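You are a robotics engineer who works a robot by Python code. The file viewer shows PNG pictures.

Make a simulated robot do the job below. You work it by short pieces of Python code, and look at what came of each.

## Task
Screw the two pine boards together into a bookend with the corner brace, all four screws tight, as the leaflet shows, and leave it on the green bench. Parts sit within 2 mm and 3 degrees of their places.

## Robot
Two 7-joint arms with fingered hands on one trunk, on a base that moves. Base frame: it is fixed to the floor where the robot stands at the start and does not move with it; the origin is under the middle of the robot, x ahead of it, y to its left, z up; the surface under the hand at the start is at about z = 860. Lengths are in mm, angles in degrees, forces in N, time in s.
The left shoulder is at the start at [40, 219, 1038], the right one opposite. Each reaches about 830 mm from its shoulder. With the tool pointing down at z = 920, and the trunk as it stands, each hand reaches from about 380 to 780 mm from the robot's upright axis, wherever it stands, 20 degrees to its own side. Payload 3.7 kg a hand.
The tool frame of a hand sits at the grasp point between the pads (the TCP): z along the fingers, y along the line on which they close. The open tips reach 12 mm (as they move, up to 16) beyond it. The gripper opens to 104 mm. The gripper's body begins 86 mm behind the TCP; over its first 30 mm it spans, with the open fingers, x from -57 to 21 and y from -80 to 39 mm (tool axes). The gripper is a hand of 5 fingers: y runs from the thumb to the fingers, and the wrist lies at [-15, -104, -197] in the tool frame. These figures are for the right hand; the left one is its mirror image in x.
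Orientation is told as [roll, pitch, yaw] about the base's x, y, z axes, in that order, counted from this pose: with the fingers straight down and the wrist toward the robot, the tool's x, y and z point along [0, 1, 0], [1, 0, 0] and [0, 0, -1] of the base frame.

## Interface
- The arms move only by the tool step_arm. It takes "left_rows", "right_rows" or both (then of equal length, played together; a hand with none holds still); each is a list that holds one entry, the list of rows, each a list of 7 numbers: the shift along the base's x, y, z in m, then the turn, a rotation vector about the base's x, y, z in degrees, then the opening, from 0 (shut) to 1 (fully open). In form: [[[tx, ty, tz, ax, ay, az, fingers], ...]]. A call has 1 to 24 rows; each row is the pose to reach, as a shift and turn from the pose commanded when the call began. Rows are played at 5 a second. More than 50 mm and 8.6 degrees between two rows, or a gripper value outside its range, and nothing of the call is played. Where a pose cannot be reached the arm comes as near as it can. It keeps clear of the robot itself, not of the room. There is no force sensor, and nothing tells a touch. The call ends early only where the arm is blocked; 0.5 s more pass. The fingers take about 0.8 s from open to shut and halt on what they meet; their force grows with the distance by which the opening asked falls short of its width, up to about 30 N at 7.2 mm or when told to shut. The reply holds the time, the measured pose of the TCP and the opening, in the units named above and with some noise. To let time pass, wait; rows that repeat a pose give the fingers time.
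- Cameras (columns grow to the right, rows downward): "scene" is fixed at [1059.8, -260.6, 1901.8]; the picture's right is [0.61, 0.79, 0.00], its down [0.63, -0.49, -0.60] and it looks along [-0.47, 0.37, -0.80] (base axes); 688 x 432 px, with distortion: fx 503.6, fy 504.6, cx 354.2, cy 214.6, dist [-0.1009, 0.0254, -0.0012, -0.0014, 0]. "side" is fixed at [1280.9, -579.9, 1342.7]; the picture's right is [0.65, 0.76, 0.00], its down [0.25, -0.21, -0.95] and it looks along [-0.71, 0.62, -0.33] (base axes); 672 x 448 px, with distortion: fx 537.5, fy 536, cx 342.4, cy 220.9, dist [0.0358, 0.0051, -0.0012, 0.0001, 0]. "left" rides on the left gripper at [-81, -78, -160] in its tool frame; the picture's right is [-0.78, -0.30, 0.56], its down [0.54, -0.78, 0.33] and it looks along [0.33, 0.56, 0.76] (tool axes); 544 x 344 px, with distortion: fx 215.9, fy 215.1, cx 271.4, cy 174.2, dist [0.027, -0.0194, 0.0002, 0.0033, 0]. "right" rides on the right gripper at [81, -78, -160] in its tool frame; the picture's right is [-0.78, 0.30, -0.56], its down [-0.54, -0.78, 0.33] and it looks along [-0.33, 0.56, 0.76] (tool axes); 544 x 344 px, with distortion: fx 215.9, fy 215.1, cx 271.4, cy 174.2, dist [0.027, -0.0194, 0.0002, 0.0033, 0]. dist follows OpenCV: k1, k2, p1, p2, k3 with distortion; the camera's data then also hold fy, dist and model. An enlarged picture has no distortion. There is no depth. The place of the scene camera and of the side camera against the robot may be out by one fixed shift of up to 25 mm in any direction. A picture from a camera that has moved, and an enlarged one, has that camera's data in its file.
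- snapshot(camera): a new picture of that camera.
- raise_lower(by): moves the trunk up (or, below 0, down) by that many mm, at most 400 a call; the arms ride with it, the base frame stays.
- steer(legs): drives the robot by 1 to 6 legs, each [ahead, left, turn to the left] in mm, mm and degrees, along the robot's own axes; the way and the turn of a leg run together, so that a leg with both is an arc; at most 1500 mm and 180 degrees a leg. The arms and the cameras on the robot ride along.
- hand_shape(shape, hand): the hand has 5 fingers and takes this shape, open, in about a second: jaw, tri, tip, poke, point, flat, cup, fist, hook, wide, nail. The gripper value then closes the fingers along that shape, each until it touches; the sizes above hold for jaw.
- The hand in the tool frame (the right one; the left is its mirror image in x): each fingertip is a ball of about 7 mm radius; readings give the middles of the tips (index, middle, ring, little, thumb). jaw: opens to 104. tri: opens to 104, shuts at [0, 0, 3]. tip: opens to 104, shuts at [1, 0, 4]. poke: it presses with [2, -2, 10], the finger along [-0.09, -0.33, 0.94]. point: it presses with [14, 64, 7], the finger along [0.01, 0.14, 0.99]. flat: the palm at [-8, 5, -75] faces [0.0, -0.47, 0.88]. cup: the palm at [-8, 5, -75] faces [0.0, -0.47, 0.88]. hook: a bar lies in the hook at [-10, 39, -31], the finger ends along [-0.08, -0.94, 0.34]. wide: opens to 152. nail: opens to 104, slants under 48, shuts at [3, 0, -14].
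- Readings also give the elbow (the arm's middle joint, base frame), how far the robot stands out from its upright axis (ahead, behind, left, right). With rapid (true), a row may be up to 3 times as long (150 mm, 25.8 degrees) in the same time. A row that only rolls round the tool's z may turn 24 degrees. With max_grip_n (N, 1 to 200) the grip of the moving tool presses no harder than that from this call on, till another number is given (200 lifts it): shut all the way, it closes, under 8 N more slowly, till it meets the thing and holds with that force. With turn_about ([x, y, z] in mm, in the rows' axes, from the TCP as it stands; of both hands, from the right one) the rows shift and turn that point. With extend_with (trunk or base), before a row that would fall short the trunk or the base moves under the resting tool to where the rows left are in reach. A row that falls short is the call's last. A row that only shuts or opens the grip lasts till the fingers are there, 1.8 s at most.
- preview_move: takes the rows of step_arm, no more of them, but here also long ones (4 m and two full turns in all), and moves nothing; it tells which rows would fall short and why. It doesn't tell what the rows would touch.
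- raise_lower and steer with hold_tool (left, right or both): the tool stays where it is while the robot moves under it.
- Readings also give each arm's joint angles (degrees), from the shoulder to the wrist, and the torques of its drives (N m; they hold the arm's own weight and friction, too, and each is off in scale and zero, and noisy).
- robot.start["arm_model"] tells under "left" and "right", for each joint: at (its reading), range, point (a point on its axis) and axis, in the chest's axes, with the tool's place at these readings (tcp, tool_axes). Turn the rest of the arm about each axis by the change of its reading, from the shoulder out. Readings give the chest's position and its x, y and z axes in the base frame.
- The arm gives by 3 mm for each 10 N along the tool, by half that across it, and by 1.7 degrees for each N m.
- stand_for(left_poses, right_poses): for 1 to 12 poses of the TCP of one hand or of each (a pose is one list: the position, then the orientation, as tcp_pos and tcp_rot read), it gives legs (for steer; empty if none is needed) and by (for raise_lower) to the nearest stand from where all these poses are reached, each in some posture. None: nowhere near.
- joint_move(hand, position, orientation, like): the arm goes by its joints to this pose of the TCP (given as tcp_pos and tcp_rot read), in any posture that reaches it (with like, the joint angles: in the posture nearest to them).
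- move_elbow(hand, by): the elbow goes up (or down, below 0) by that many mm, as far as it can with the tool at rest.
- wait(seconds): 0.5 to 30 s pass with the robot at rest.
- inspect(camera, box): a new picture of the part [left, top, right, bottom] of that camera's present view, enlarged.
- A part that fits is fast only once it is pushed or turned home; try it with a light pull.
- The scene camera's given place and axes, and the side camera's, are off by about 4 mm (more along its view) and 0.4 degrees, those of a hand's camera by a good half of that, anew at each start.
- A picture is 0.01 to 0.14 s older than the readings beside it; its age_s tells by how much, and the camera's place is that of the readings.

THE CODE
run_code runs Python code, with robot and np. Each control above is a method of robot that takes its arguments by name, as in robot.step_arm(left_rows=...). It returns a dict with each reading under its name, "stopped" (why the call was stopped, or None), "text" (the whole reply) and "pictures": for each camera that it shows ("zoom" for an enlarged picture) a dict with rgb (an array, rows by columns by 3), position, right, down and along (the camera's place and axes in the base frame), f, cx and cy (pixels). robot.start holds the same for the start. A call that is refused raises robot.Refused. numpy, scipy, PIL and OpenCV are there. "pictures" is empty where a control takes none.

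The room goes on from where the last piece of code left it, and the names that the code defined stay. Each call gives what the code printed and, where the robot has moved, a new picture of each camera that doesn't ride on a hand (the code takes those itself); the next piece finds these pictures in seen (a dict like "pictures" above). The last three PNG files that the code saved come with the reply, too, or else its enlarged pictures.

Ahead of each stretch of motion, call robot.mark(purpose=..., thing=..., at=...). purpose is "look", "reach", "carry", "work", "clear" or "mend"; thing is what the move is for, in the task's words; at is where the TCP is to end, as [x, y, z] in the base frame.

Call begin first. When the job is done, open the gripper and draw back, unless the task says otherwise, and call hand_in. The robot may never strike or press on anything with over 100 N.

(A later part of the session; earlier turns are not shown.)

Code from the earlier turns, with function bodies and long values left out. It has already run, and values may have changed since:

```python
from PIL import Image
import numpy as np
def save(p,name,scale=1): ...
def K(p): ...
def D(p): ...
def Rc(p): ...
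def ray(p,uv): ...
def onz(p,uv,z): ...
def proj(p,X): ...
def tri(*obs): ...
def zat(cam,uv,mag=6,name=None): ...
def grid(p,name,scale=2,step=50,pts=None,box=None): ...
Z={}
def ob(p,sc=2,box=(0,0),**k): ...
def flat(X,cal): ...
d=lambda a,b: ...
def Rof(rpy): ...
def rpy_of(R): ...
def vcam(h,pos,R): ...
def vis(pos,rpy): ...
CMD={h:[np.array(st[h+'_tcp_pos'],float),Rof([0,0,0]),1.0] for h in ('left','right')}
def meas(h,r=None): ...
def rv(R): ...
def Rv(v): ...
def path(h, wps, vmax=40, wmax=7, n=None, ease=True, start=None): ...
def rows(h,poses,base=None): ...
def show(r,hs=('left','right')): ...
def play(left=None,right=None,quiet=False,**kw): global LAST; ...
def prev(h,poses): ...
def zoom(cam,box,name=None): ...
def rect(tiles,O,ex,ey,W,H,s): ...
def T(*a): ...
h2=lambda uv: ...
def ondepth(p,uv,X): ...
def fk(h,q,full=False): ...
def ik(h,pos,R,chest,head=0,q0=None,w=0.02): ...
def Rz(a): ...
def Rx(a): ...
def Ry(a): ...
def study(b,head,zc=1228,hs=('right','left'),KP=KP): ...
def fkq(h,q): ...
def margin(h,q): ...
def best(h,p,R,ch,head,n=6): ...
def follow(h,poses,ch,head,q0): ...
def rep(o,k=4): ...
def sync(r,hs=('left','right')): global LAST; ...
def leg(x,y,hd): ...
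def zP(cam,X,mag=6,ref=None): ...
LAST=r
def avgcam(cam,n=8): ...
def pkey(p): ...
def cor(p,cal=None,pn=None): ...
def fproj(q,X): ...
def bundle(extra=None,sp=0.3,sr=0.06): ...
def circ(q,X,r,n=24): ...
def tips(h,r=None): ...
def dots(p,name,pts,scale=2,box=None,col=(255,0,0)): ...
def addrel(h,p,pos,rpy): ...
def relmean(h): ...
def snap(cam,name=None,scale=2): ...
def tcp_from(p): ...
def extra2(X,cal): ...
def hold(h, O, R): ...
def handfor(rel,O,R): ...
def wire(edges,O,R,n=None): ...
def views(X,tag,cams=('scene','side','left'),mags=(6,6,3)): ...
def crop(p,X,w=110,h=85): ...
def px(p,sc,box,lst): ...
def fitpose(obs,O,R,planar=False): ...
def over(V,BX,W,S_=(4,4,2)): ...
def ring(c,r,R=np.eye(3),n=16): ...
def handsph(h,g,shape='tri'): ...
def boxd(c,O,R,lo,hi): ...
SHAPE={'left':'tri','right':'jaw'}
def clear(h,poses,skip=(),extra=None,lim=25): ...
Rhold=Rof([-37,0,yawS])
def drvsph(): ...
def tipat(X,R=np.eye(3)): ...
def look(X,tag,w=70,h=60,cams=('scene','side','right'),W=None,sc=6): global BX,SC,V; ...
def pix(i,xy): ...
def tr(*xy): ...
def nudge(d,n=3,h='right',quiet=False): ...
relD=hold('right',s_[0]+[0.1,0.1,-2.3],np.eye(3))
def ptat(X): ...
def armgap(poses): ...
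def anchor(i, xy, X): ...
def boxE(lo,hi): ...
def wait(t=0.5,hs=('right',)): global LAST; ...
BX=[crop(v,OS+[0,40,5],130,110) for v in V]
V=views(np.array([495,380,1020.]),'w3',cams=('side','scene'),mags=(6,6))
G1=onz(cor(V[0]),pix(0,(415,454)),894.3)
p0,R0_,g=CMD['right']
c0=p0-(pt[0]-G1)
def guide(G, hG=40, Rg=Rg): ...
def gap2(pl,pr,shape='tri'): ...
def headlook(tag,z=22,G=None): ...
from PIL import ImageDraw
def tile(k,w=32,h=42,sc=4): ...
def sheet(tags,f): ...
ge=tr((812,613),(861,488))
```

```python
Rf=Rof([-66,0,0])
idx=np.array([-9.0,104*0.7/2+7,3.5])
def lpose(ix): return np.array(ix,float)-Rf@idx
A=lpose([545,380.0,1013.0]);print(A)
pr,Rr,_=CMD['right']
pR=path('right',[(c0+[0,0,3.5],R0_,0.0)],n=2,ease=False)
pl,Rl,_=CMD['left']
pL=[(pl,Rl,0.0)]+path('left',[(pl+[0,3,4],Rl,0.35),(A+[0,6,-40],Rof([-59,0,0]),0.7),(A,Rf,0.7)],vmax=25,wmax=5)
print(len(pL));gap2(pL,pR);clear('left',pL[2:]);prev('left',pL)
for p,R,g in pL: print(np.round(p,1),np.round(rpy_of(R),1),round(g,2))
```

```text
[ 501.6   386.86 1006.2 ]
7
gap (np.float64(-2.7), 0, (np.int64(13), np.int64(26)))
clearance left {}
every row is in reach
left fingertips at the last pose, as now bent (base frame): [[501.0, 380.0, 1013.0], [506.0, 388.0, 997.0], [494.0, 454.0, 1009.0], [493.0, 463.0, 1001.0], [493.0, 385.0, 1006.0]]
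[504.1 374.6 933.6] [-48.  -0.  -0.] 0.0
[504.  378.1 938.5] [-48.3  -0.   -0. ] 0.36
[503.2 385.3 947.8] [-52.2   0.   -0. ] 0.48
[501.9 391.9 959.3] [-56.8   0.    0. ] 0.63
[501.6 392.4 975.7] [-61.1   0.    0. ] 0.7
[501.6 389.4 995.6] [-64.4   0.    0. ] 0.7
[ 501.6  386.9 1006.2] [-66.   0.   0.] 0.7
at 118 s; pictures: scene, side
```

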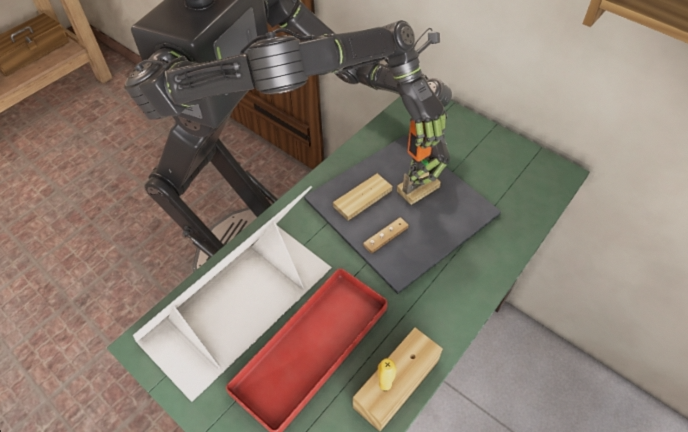

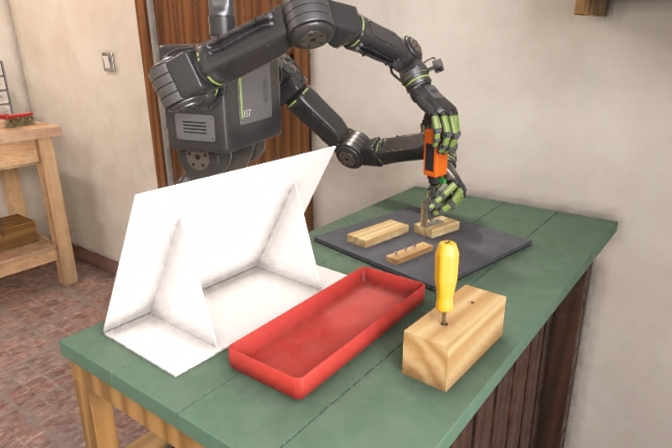

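```python
robot.mark(purpose='mend',thing='set the driver\'s direction slide back',at=[float(x) for x in A])
play(left=pL,right=pR,max_grip_n=200)
print(np.round(tips('left'),1))
look([520,380,1010],'s2',w=110,h=80,cams=('scene','side'),sc=5,W=tips('left')[:2])
```

```text
t 120.2 stopped None
left [ 500.5  386.  1006.1] [-66.0, 0.2, 0.1] w 72.9 err [-1.1  -0.86 -0.1 ] [-0.   0.2  0.1] 
   q [43.2, 14.2, -18.7, 67.4, 88.6, -75.0, 8.0] tq [10.61, 0.95, 2.78, 4.67, 0.7, 0.56, -0.22] elb [120.9, 480.6, 1012.9]
right [ 504.   386.9 1086.4] [-0.3, 0.7, 0.9] w 31.9 err [-0.3   1.37  0.93] [ 0.12 -0.2   0.3 ] 
   q [115.8, -1.0, -114.6, 76.2, -94.5, 80.6, -77.1] tq [18.39, 2.64, 4.93, -3.41, -1.04, 0.26, -0.01] elb [408.6, 82.0, 1354.1]
[[ 543.   378.7 1011.4]
 [ 544.5  386.   997.1]
 [ 493.4  447.2 1005.8]
 [ 491.   457.4  998.2]
 [ 455.6  383.7 1005.1]]
at 120 s; pictures: scene, side, a.png, b.png
```

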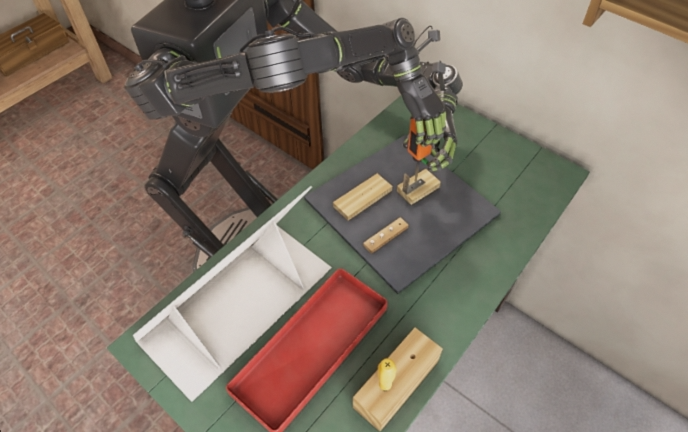

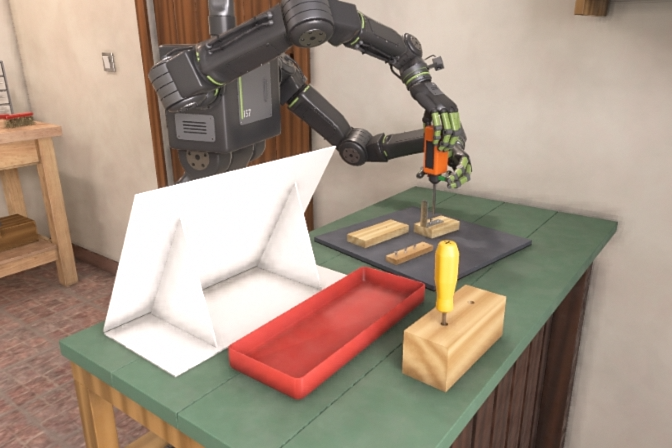

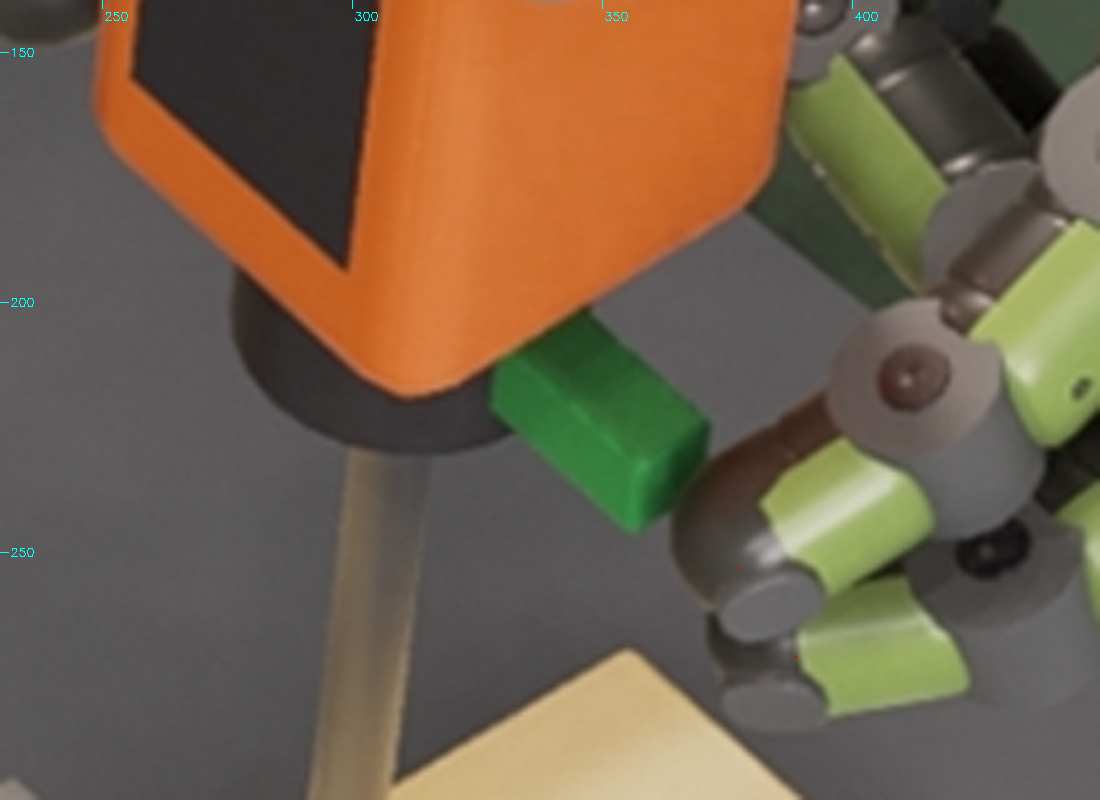

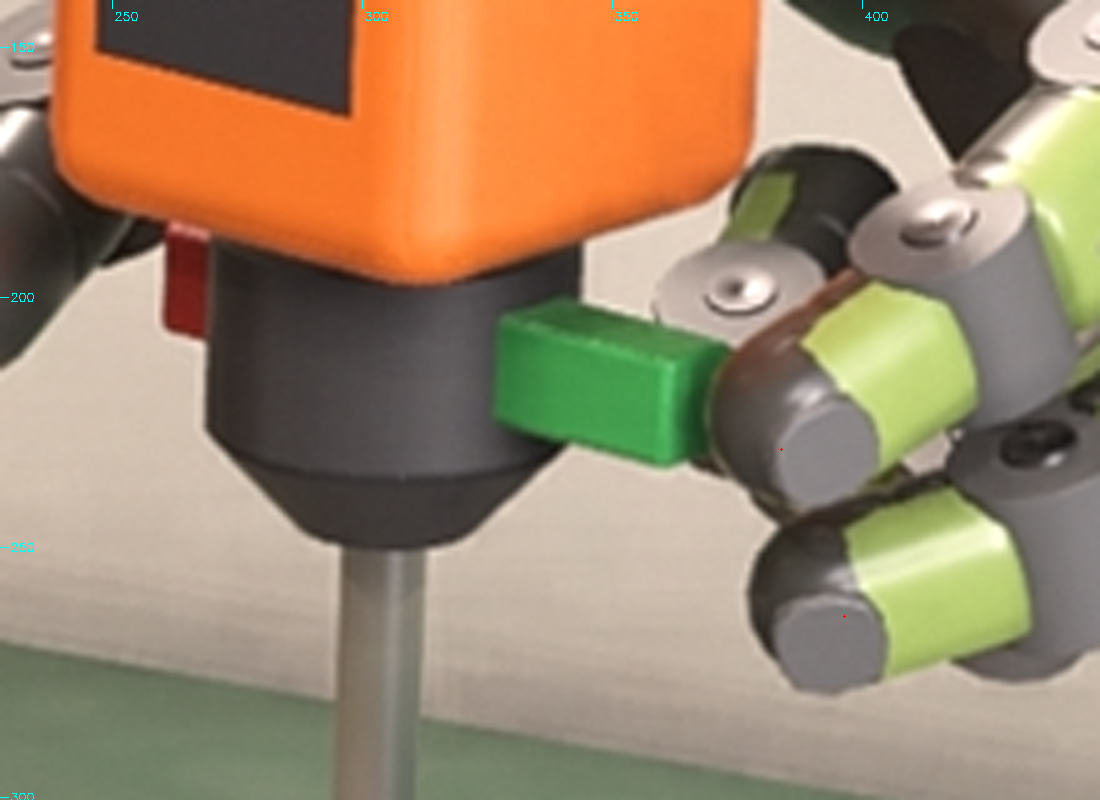

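```python
ge=tr((671,479),(695,405));print(ge)
Bp=A+[-15,0.8,0.8]
robot.mark(purpose='work',thing='push the direction slide back',at=[float(x) for x in Bp])
play(left=path('left',[(Bp,Rf,0.7)],n=4))
print(np.round(tips('left'),1))
look([505,380,1010],'s3',w=110,h=80,cams=('scene','side'),sc=5,W=tips('left')[:2])
```

```text
(array([ 533.68,  379.79, 1012.84]), [0.0, 0.0])
t 121.5 stopped None
left [ 485.5  387.4 1006.6] [-66.0, 0.2, 0.1] w 73.6 err [-1.1  -0.26 -0.4 ] [-0.   0.2  0.1] 
   q [40.7, 15.8, -18.1, 71.9, 88.9, -75.3, 9.8] tq [10.42, 1.28, 3.02, 4.73, 0.75, 0.23, -0.24] elb [107.4, 480.7, 1006.9]
[[ 529.1  380.1 1013.6]
 [ 529.5  387.4  997.6]
 [ 478.4  448.6 1006.3]
 [ 476.   458.8  998.7]
 [ 440.6  385.1 1005.6]]
at 121 s; pictures: scene, side, a.png, b.png
```

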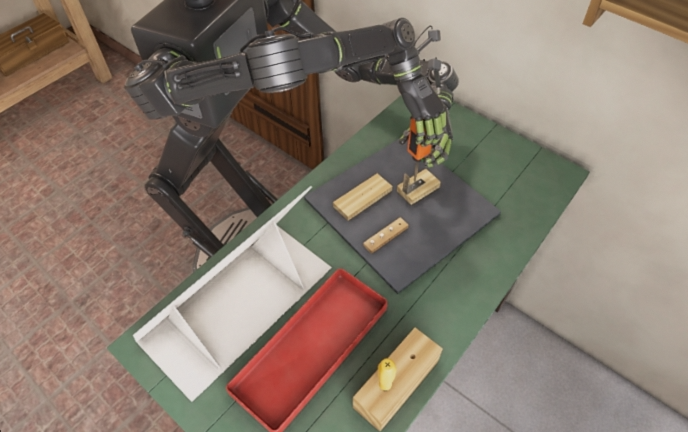

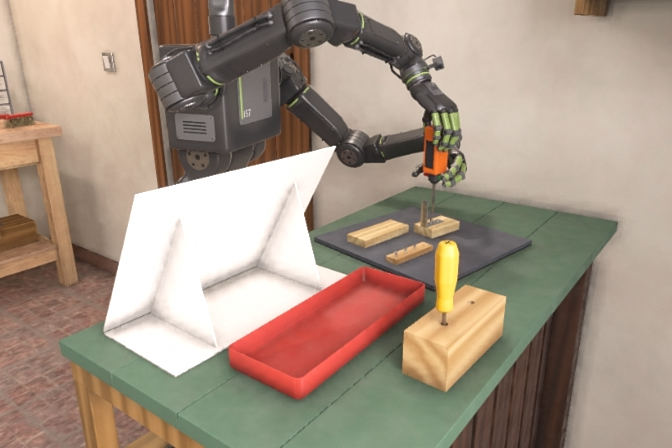

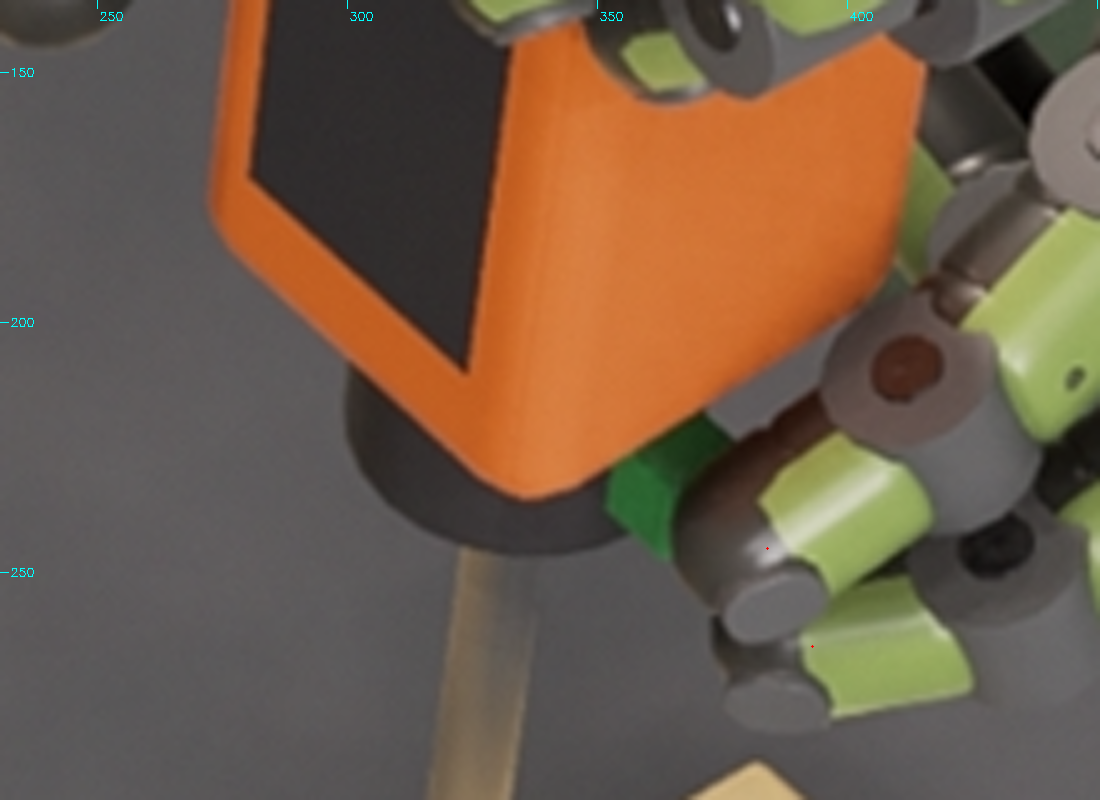

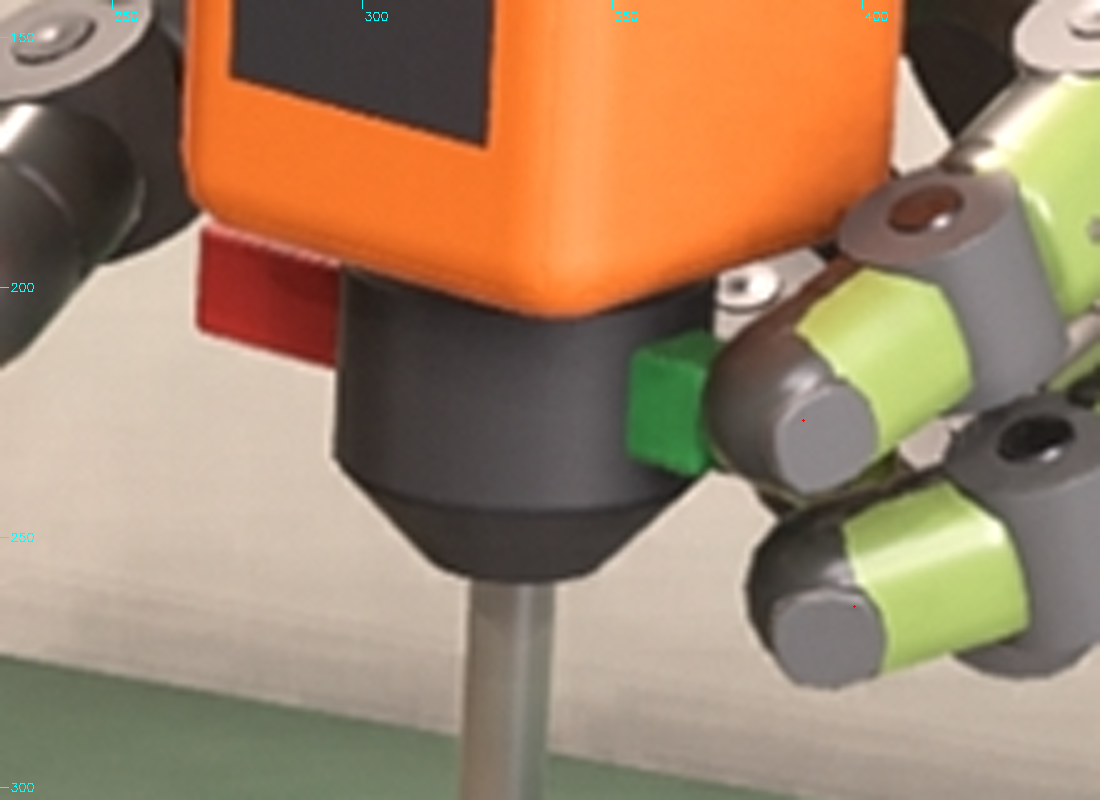

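```python
HL3=np.array([503.3,434.0,889.5])
pL=path('left',[(Bp+[9,10,-3],Rf,0.7),([503,432,965],Rof([-52,0,-1]),0.7),(HL3+[0,3,22],Rof([-39,0,-1.3]),0.7),(HL3,Rhold,0.7)],vmax=30,wmax=6)
pL+= [(HL3,Rhold,g) for g in (0.6,0.55,0.5,0.42)]
gap2(pL[1:],[tuple(CMD['right'])]);clear('left',pL);print(len(pL))
robot.mark(purpose='reach',thing='hold the short board',at=[float(x) for x in HL3])
play(left=pL)
W=np.array([G1+[0,0,z_] for z_ in (0,3.2,13,25)])
look(G1+[0,0,16],'s4',w=60,h=70,cams=('scene','side','left'),W=W)
```

```text
gap (np.float64(24.8), 0, (np.int64(9), np.int64(30)))
clearance left {'short': (-7.6, 11, [-0.0, -29.84, 2.0]), 'mat': (-0.4, 11, [9.0, 28.84, 4.0]), 'table': (7.4, 11, [9.0, 28.84, 4.0])}
12
t 125.4 stopped None
left [501.3 434.1 888.7] [-37.2, 0.1, -1.4] w 47.2 err [-2.   0.1 -0.8] [-0.2   0.1  -0.06] 
   q [43.8, 16.7, -27.7, 62.3, 72.5, -68.3, -7.5] tq [10.57, 1.1, 2.75, 3.8, 0.28, 0.22, -0.14] elb [116.1, 489.4, 1018.8]
at 125 s; pictures: scene, side, a.png, b.png, c.png
```

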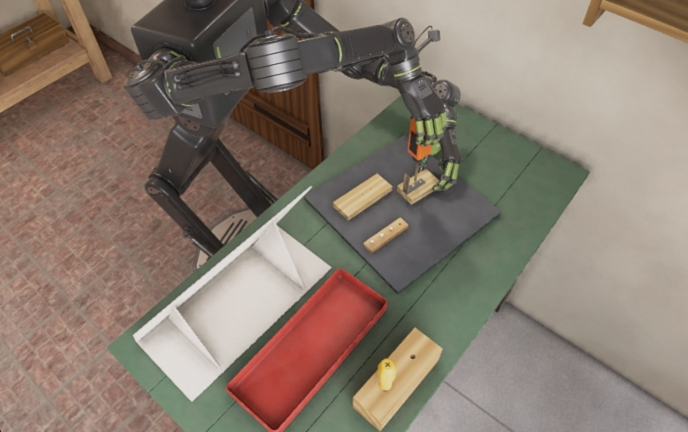

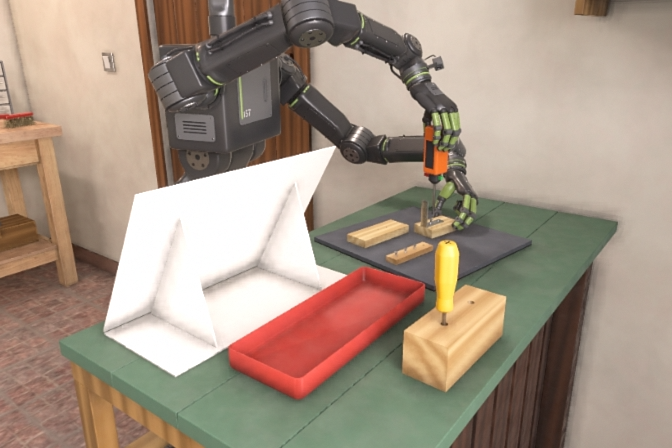

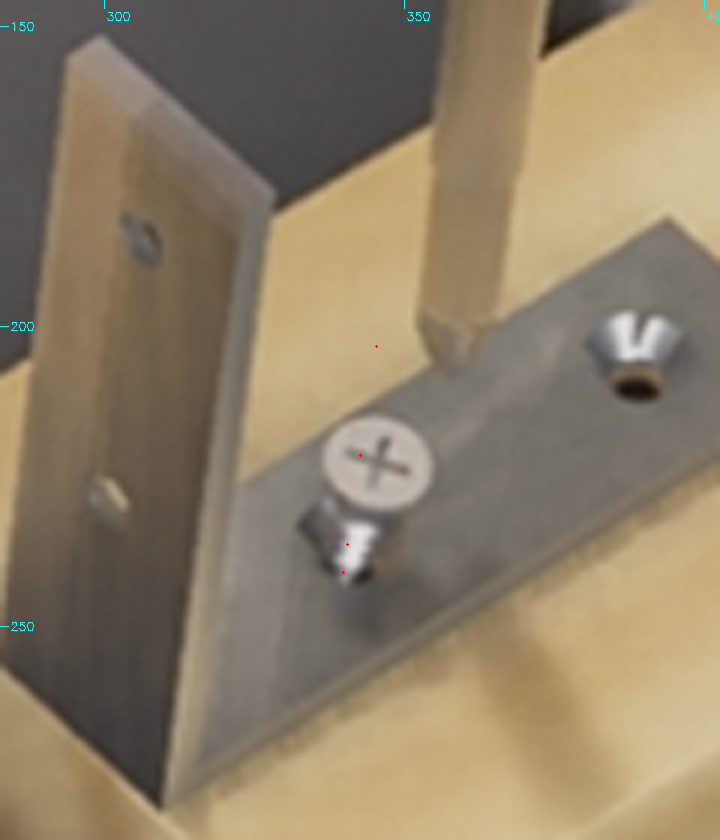

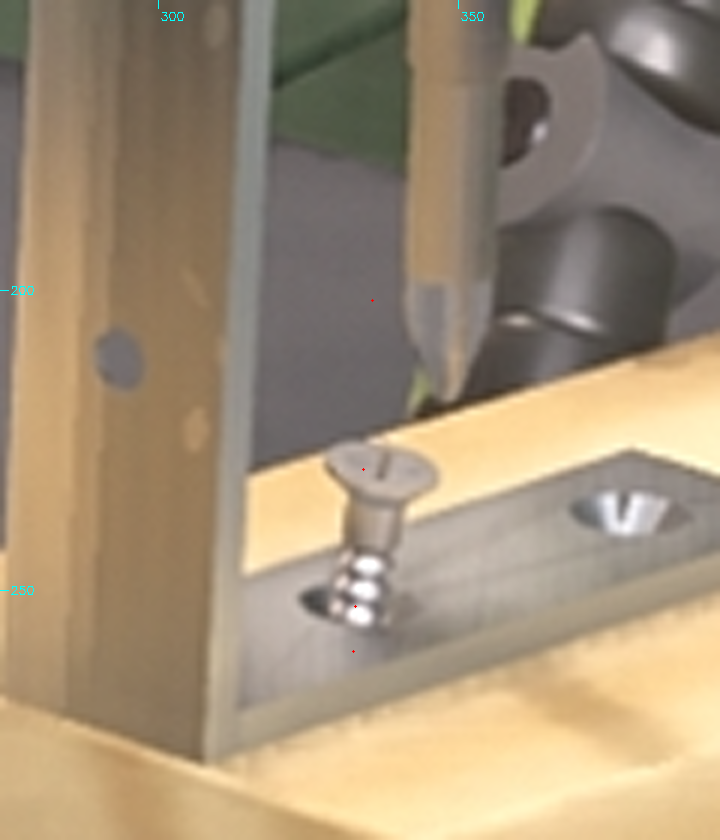

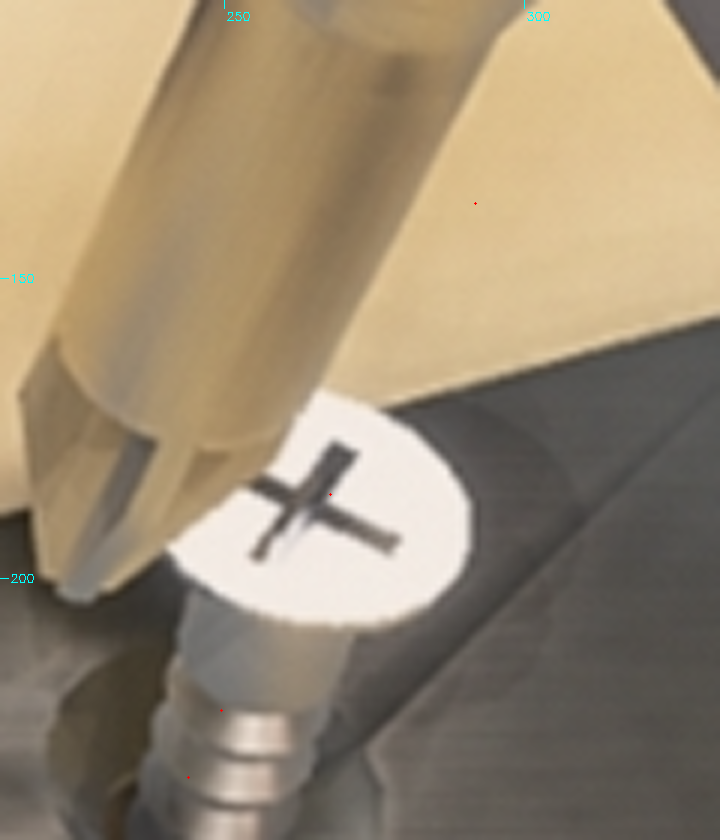

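```python
head=tr((378,463),(382,468));tip=tr((452,372),(449,401));print('head',head,'tip',tip)
print('3cam',tr((378,463),(382,468),(306,505)),tr((452,372),(449,401),(78,595)))
print('G2 pilot',onz(cor(V[0]),pix(0,(635,382)),894.3),'csk2',tr((635,343),(632,513)))
print(LAST['left_fingertips']);print(np.round(tips('left'),1))
V1,BX1=V,BX
look([503,410,895],'s5',w=190,h=130,cams=('scene','side','left'),sc=3,W=tips('left')[[0,1,4]])
```

```text
head (array([503.18, 375.48, 907.7 ]), [0.1, 0.1]) tip (array([501.58, 383.89, 910.17]), [0.1, 0.1])
3cam (array([502.29, 376.04, 907.02]), [0.5, 0.4, 0.6]) (array([500.61, 384.29, 909.53]), [0.5, 0.6, 1.0])
G2 pilot [501.24 404.19 894.3 ] csk2 (array([500.35, 405.11, 897.05]), [0.4, 0.4])
[[-8.3, 35.4, 3.7], [7.9, 34.7, 3.3], [23.8, -7.3, -62.8], [36.0, -7.3, -67.9], [0.4, -32.0, 3.3]]
[[536.5 424.4 890.7]
 [536.1 437.5 881.2]
 [495.5 491.2 924.3]
 [495.8 504.  921. ]
 [469.3 433.2 885.9]]
at 125 s; pictures: a.png, b.png, c.png
```

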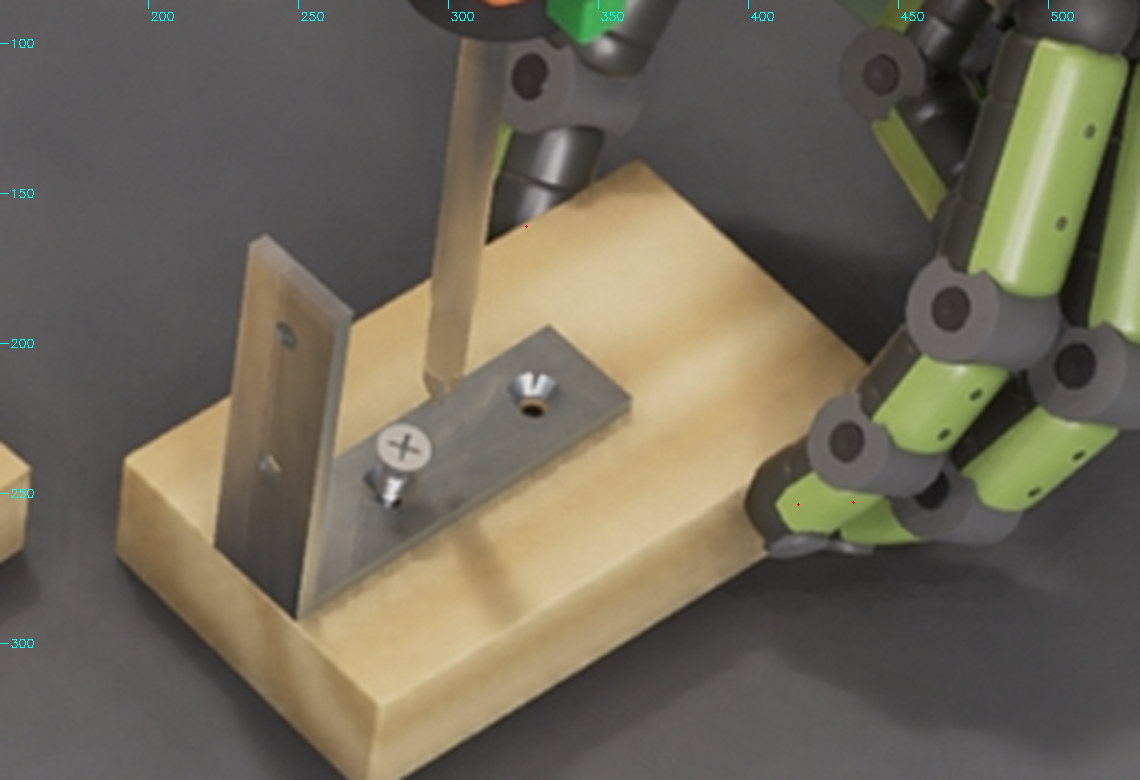

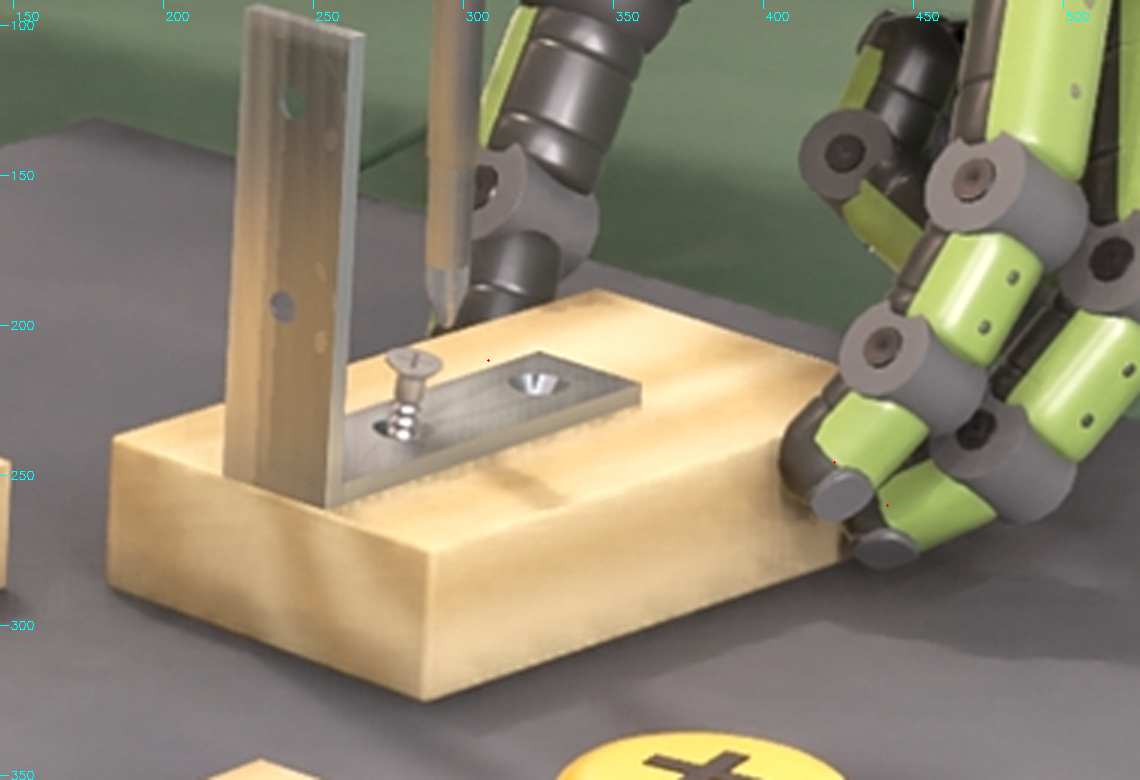

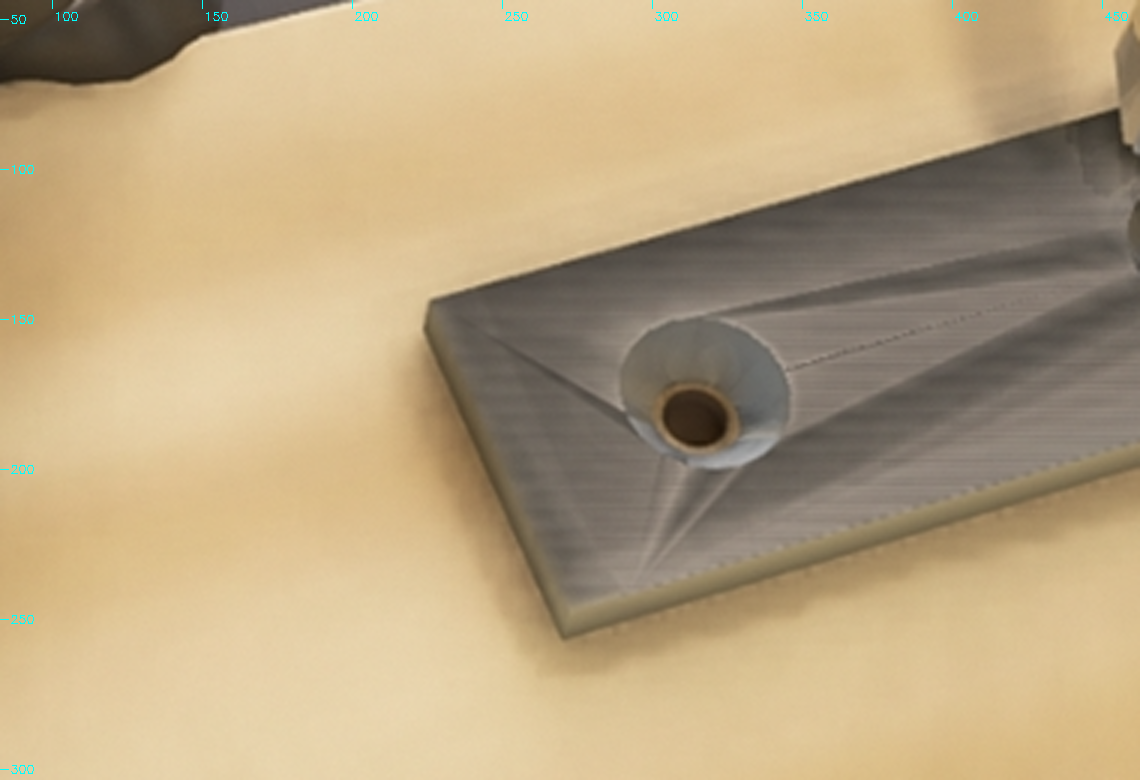

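```python
look([502,381,955],'s6',w=70,h=130,cams=('scene','side'),sc=4,W=np.array([tip+[0,0,z] for z in (0,30,60,84)]))
```

```text
Traceback (most recent call last):
  File "code106", line 1, in <module>
    look([502,381,955],'s6',w=70,h=130,cams=('scene','side'),sc=4,W=np.array([tip+[0,0,z] for z in (0,30,60,84)]))
                                                                              ~~~^~~~~~~~
TypeError: can only concatenate tuple (not "list") to tuple
at 125 s; pictures: none, as the robot has not moved
```

```python
tip=tip[0];head=head[0]
look([502,381,955],'s6',w=70,h=130,cams=('scene','side'),sc=4,W=np.array([tip+[0,0,z] for z in (0,30,60,84)]))
```

```text
at 125 s; pictures: a.png, b.png
```

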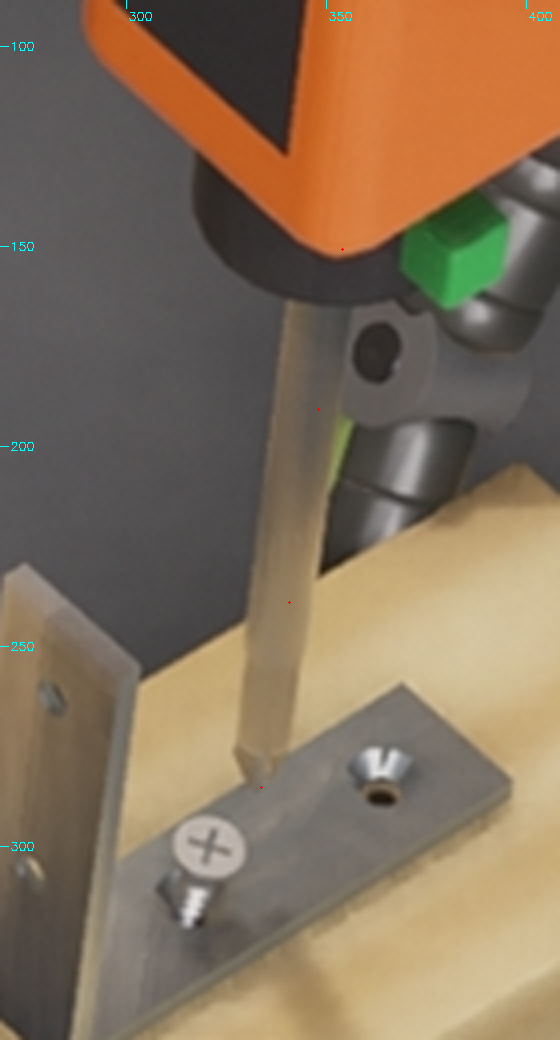

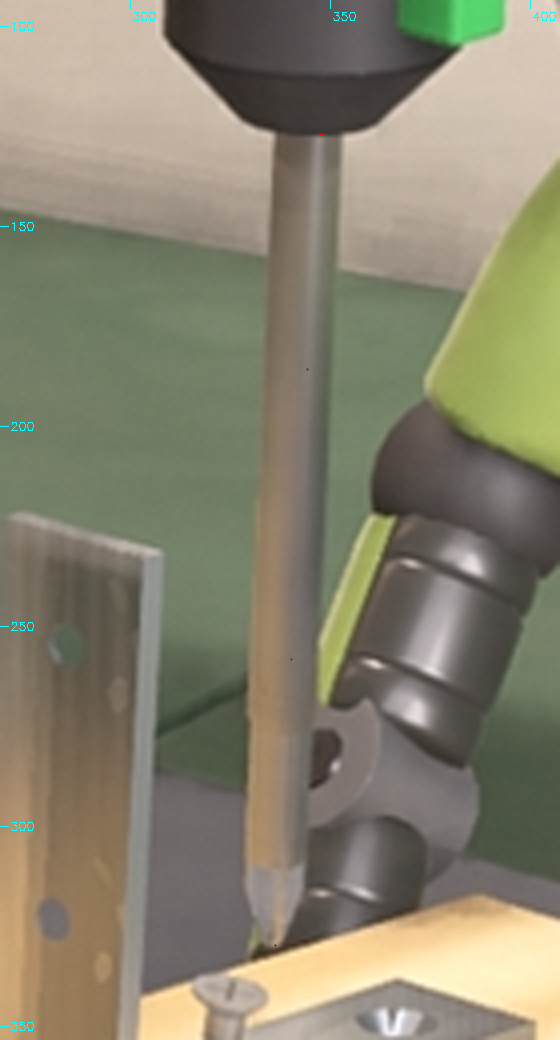

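```python
nS=np.cross(ray(cor(V[1]),pix(1,(307,140)))[1],ray(cor(V[1]),pix(1,(275,870)))[1])
print(ray(cor(V[1]),pix(1,(307,140))))
print('green',tr((478,262),(478,12)))
Lz=zP('left',[502,382,950],2);save(Lz,'a.png',2)
print(proj(cor(Lz),np.array([tip+[0,0,z] for z in (0,30,60,84)]))*2)
```

```text
(array([1287.5 , -582.1 , 1328.59]), array([-0.61,  0.75, -0.26]))
green (array([ 521.87,  381.47, 1010.89]), [0.1, 0.1])
[[482.77 475.33]
 [523.08 385.79]
 [577.53 264.83]
 [637.09 132.5 ]]
at 125 s; pictures: a.png
```

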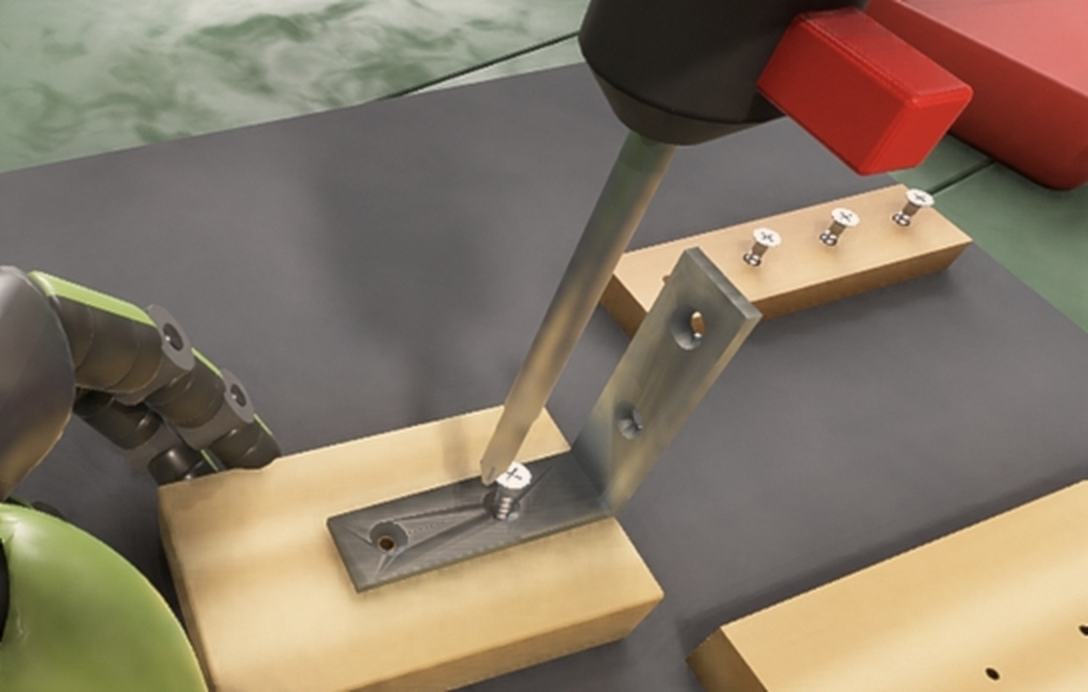

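```python
nL=np.cross(ray(cor(Lz),((651+.5)/2-.5,(145+.5)/2-.5))[1],ray(cor(Lz),((486+.5)/2-.5,(484+.5)/2-.5))[1])
ax=np.cross(nS,nL);ax/=np.linalg.norm(ax);ax*=np.sign(ax[2]);print('axis',ax*100,np.degrees(np.arcsin(ax[:2])))
def frame(ax,yaw):
    x=np.array([np.cos(np.radians(yaw)),np.sin(np.radians(yaw)),0]);x-=ax*(x@ax);x/=np.linalg.norm(x);return np.c_[x,np.cross(ax,x),ax]
tip3=np.array([500.9,384.2,909.7]);head3=np.array([502.55,375.9,907.2])
relD_old=relD
relD=hold('right',tip3,frame(ax,0.0));print(relD_old,relD)
p1,R1_=tipat(head3+[0,0,1.5]);print(p1,rpy_of(R1_),CMD['right'][0])
robot.mark(purpose='mend',thing='seat the bit in the first screw again',at=[float(x) for x in p1])
play(right=path('right',[(p1,R1_,0.0)],n=4))
W=np.array([G1+[0,0,z_] for z_ in (0,3.2,13,25)])
look(G1+[0,0,16],'s7',w=60,h=70,cams=('scene','side','left'),W=W)
```

```text
axis [-0.32 -1.49 99.99] [-0.18 -0.85]
(array([ -7.46,   1.96, 174.65]), array([[-0.01,  1.  , -0.01],
       [ 1.  ,  0.01, -0.02],
       [-0.02, -0.01, -1.  ]])) (array([ -0.03,  -0.63, 175.8 ]), array([[-0.01,  1.  , -0.02],
       [ 1.  ,  0.01, -0.02],
       [-0.02, -0.02, -1.  ]]))
[ 506.51  379.85 1084.42] [-1.27  1.1   0.58] [ 504.3   385.53 1085.47]
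t 126.7 stopped None
right [ 505.7  380.8 1086.8] [-0.8, 1.1, 0.3] w 31.9 err [-0.81  0.95  2.38] [ 0.47  0.   -0.29] 
   q [115.9, -0.3, -114.7, 76.8, -94.2, 81.0, -77.1] tq [18.64, 2.46, 4.91, -3.36, -1.0, 0.32, -0.03] elb [410.9, 77.5, 1358.9]
at 127 s; pictures: scene, side, a.png, b.png, c.png
```

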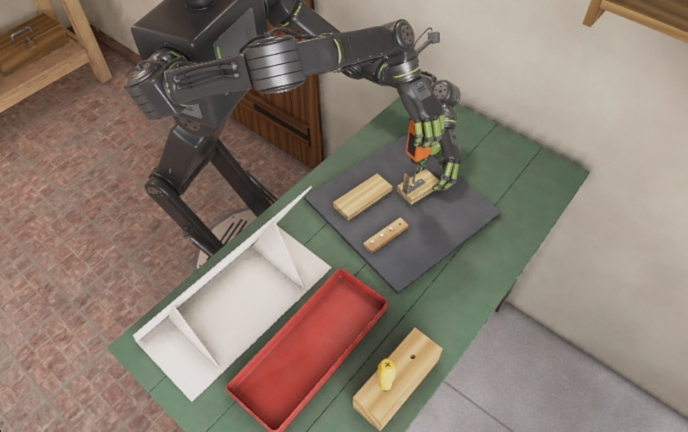

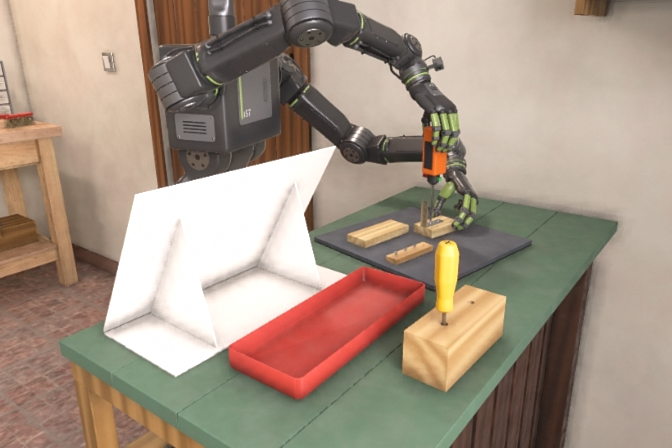

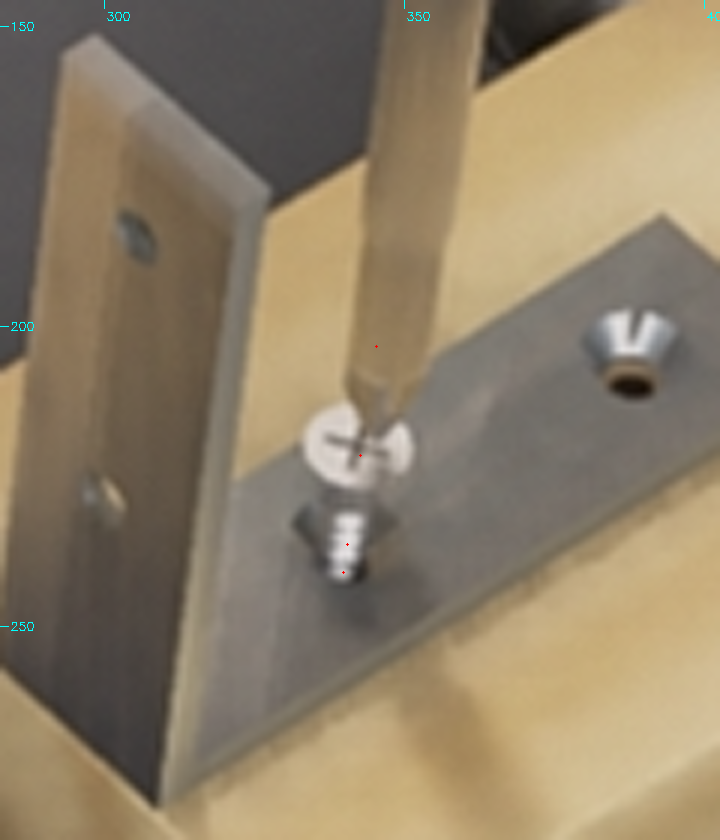

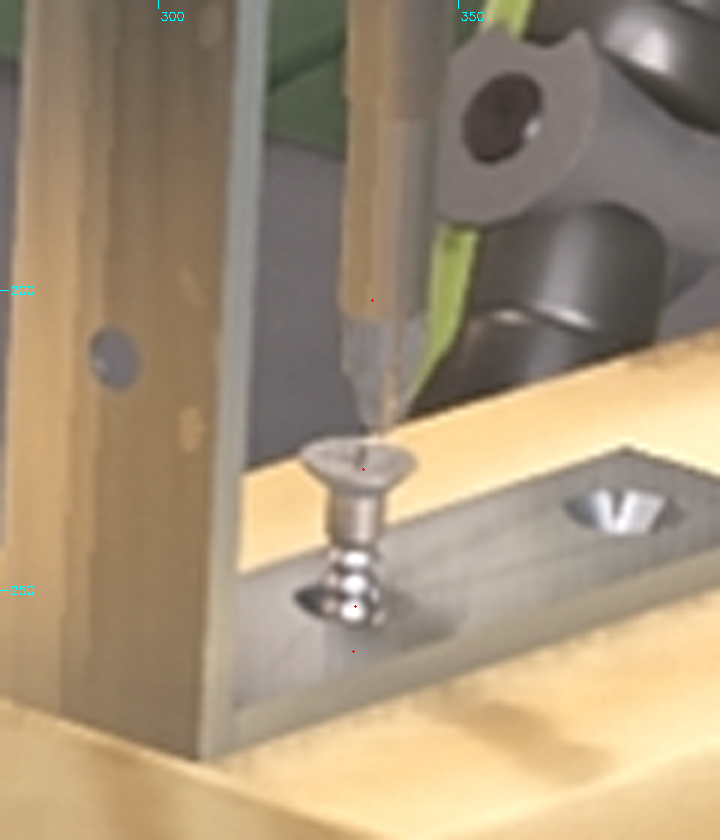

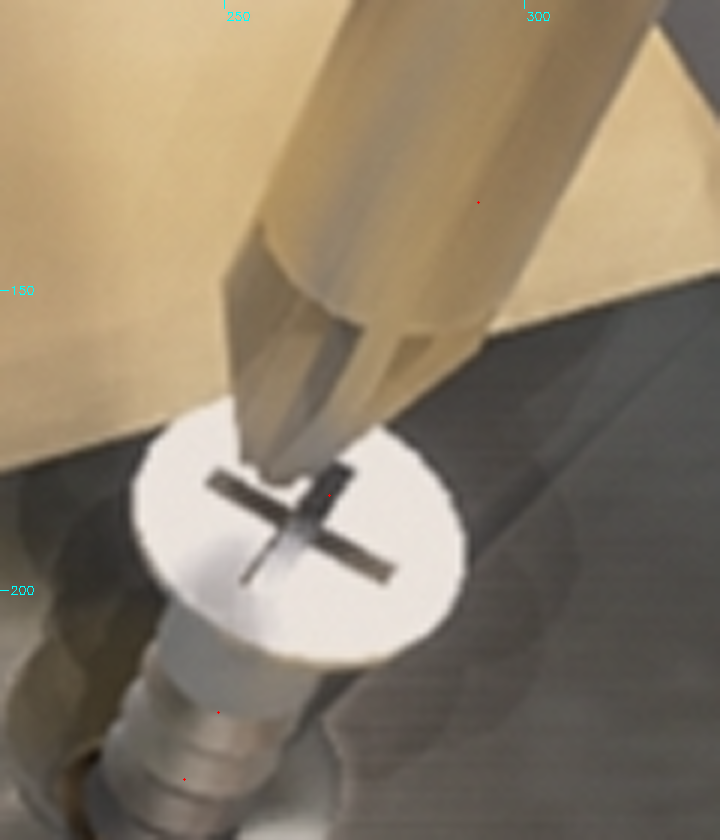

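```python
head=tr((357,447),(359,459),(298,528));tip=tr((378,432),(383,437),(275,470));print(head,tip,tip[0]-head[0])
print('G2',onz(cor(V[0]),pix(0,(630,381)),894.3), 'csk1',tr((345,523),(347,603)),'csk2',tr((630,340),(623,511)))
```

```text
(array([500.85, 376.04, 907.29]), [0.4, 0.3, 0.4]) (array([501.78, 376.96, 909.  ]), [0.3, 0.2, 0.2]) [0.92 0.92 1.71]
G2 [500.94 403.97 894.3 ] csk1 (array([499.71, 376.81, 896.86]), [0.0, 0.0]) csk2 (array([499.85, 404.92, 897.09]), [0.3, 0.3])
at 127 s; pictures: none, as the robot has not moved
```

```python
G1=np.array([500.9,375.9,894.3]);G2=np.array([501.2,403.9,894.3])
p,R,g=CMD['right']
play(right=[(p+[-0.9,-0.9,dz],R,0.0) for dz in (-0.6,-2.4,-4.4)])
W=np.array([G1+[0,0,z_] for z_ in (0,3.2,13,25)])
look(G1+[0,0,16],'s8',w=60,h=70,cams=('scene','side','left'),W=W)
```

```text
t 127.5 stopped None
right [ 504.8  379.3 1084.1] [-0.7, 1.2, 0.4] w 31.9 err [-0.81  0.35  4.08] [ 0.57  0.11 -0.2 ] 
   q [115.7, -0.1, -114.9, 77.4, -94.5, 80.7, -76.6] tq [16.69, 1.94, 4.25, -3.14, -0.76, 0.27, -0.09] elb [412.2, 78.6, 1353.7]
at 127 s; pictures: scene, side, a.png, b.png, c.png
```

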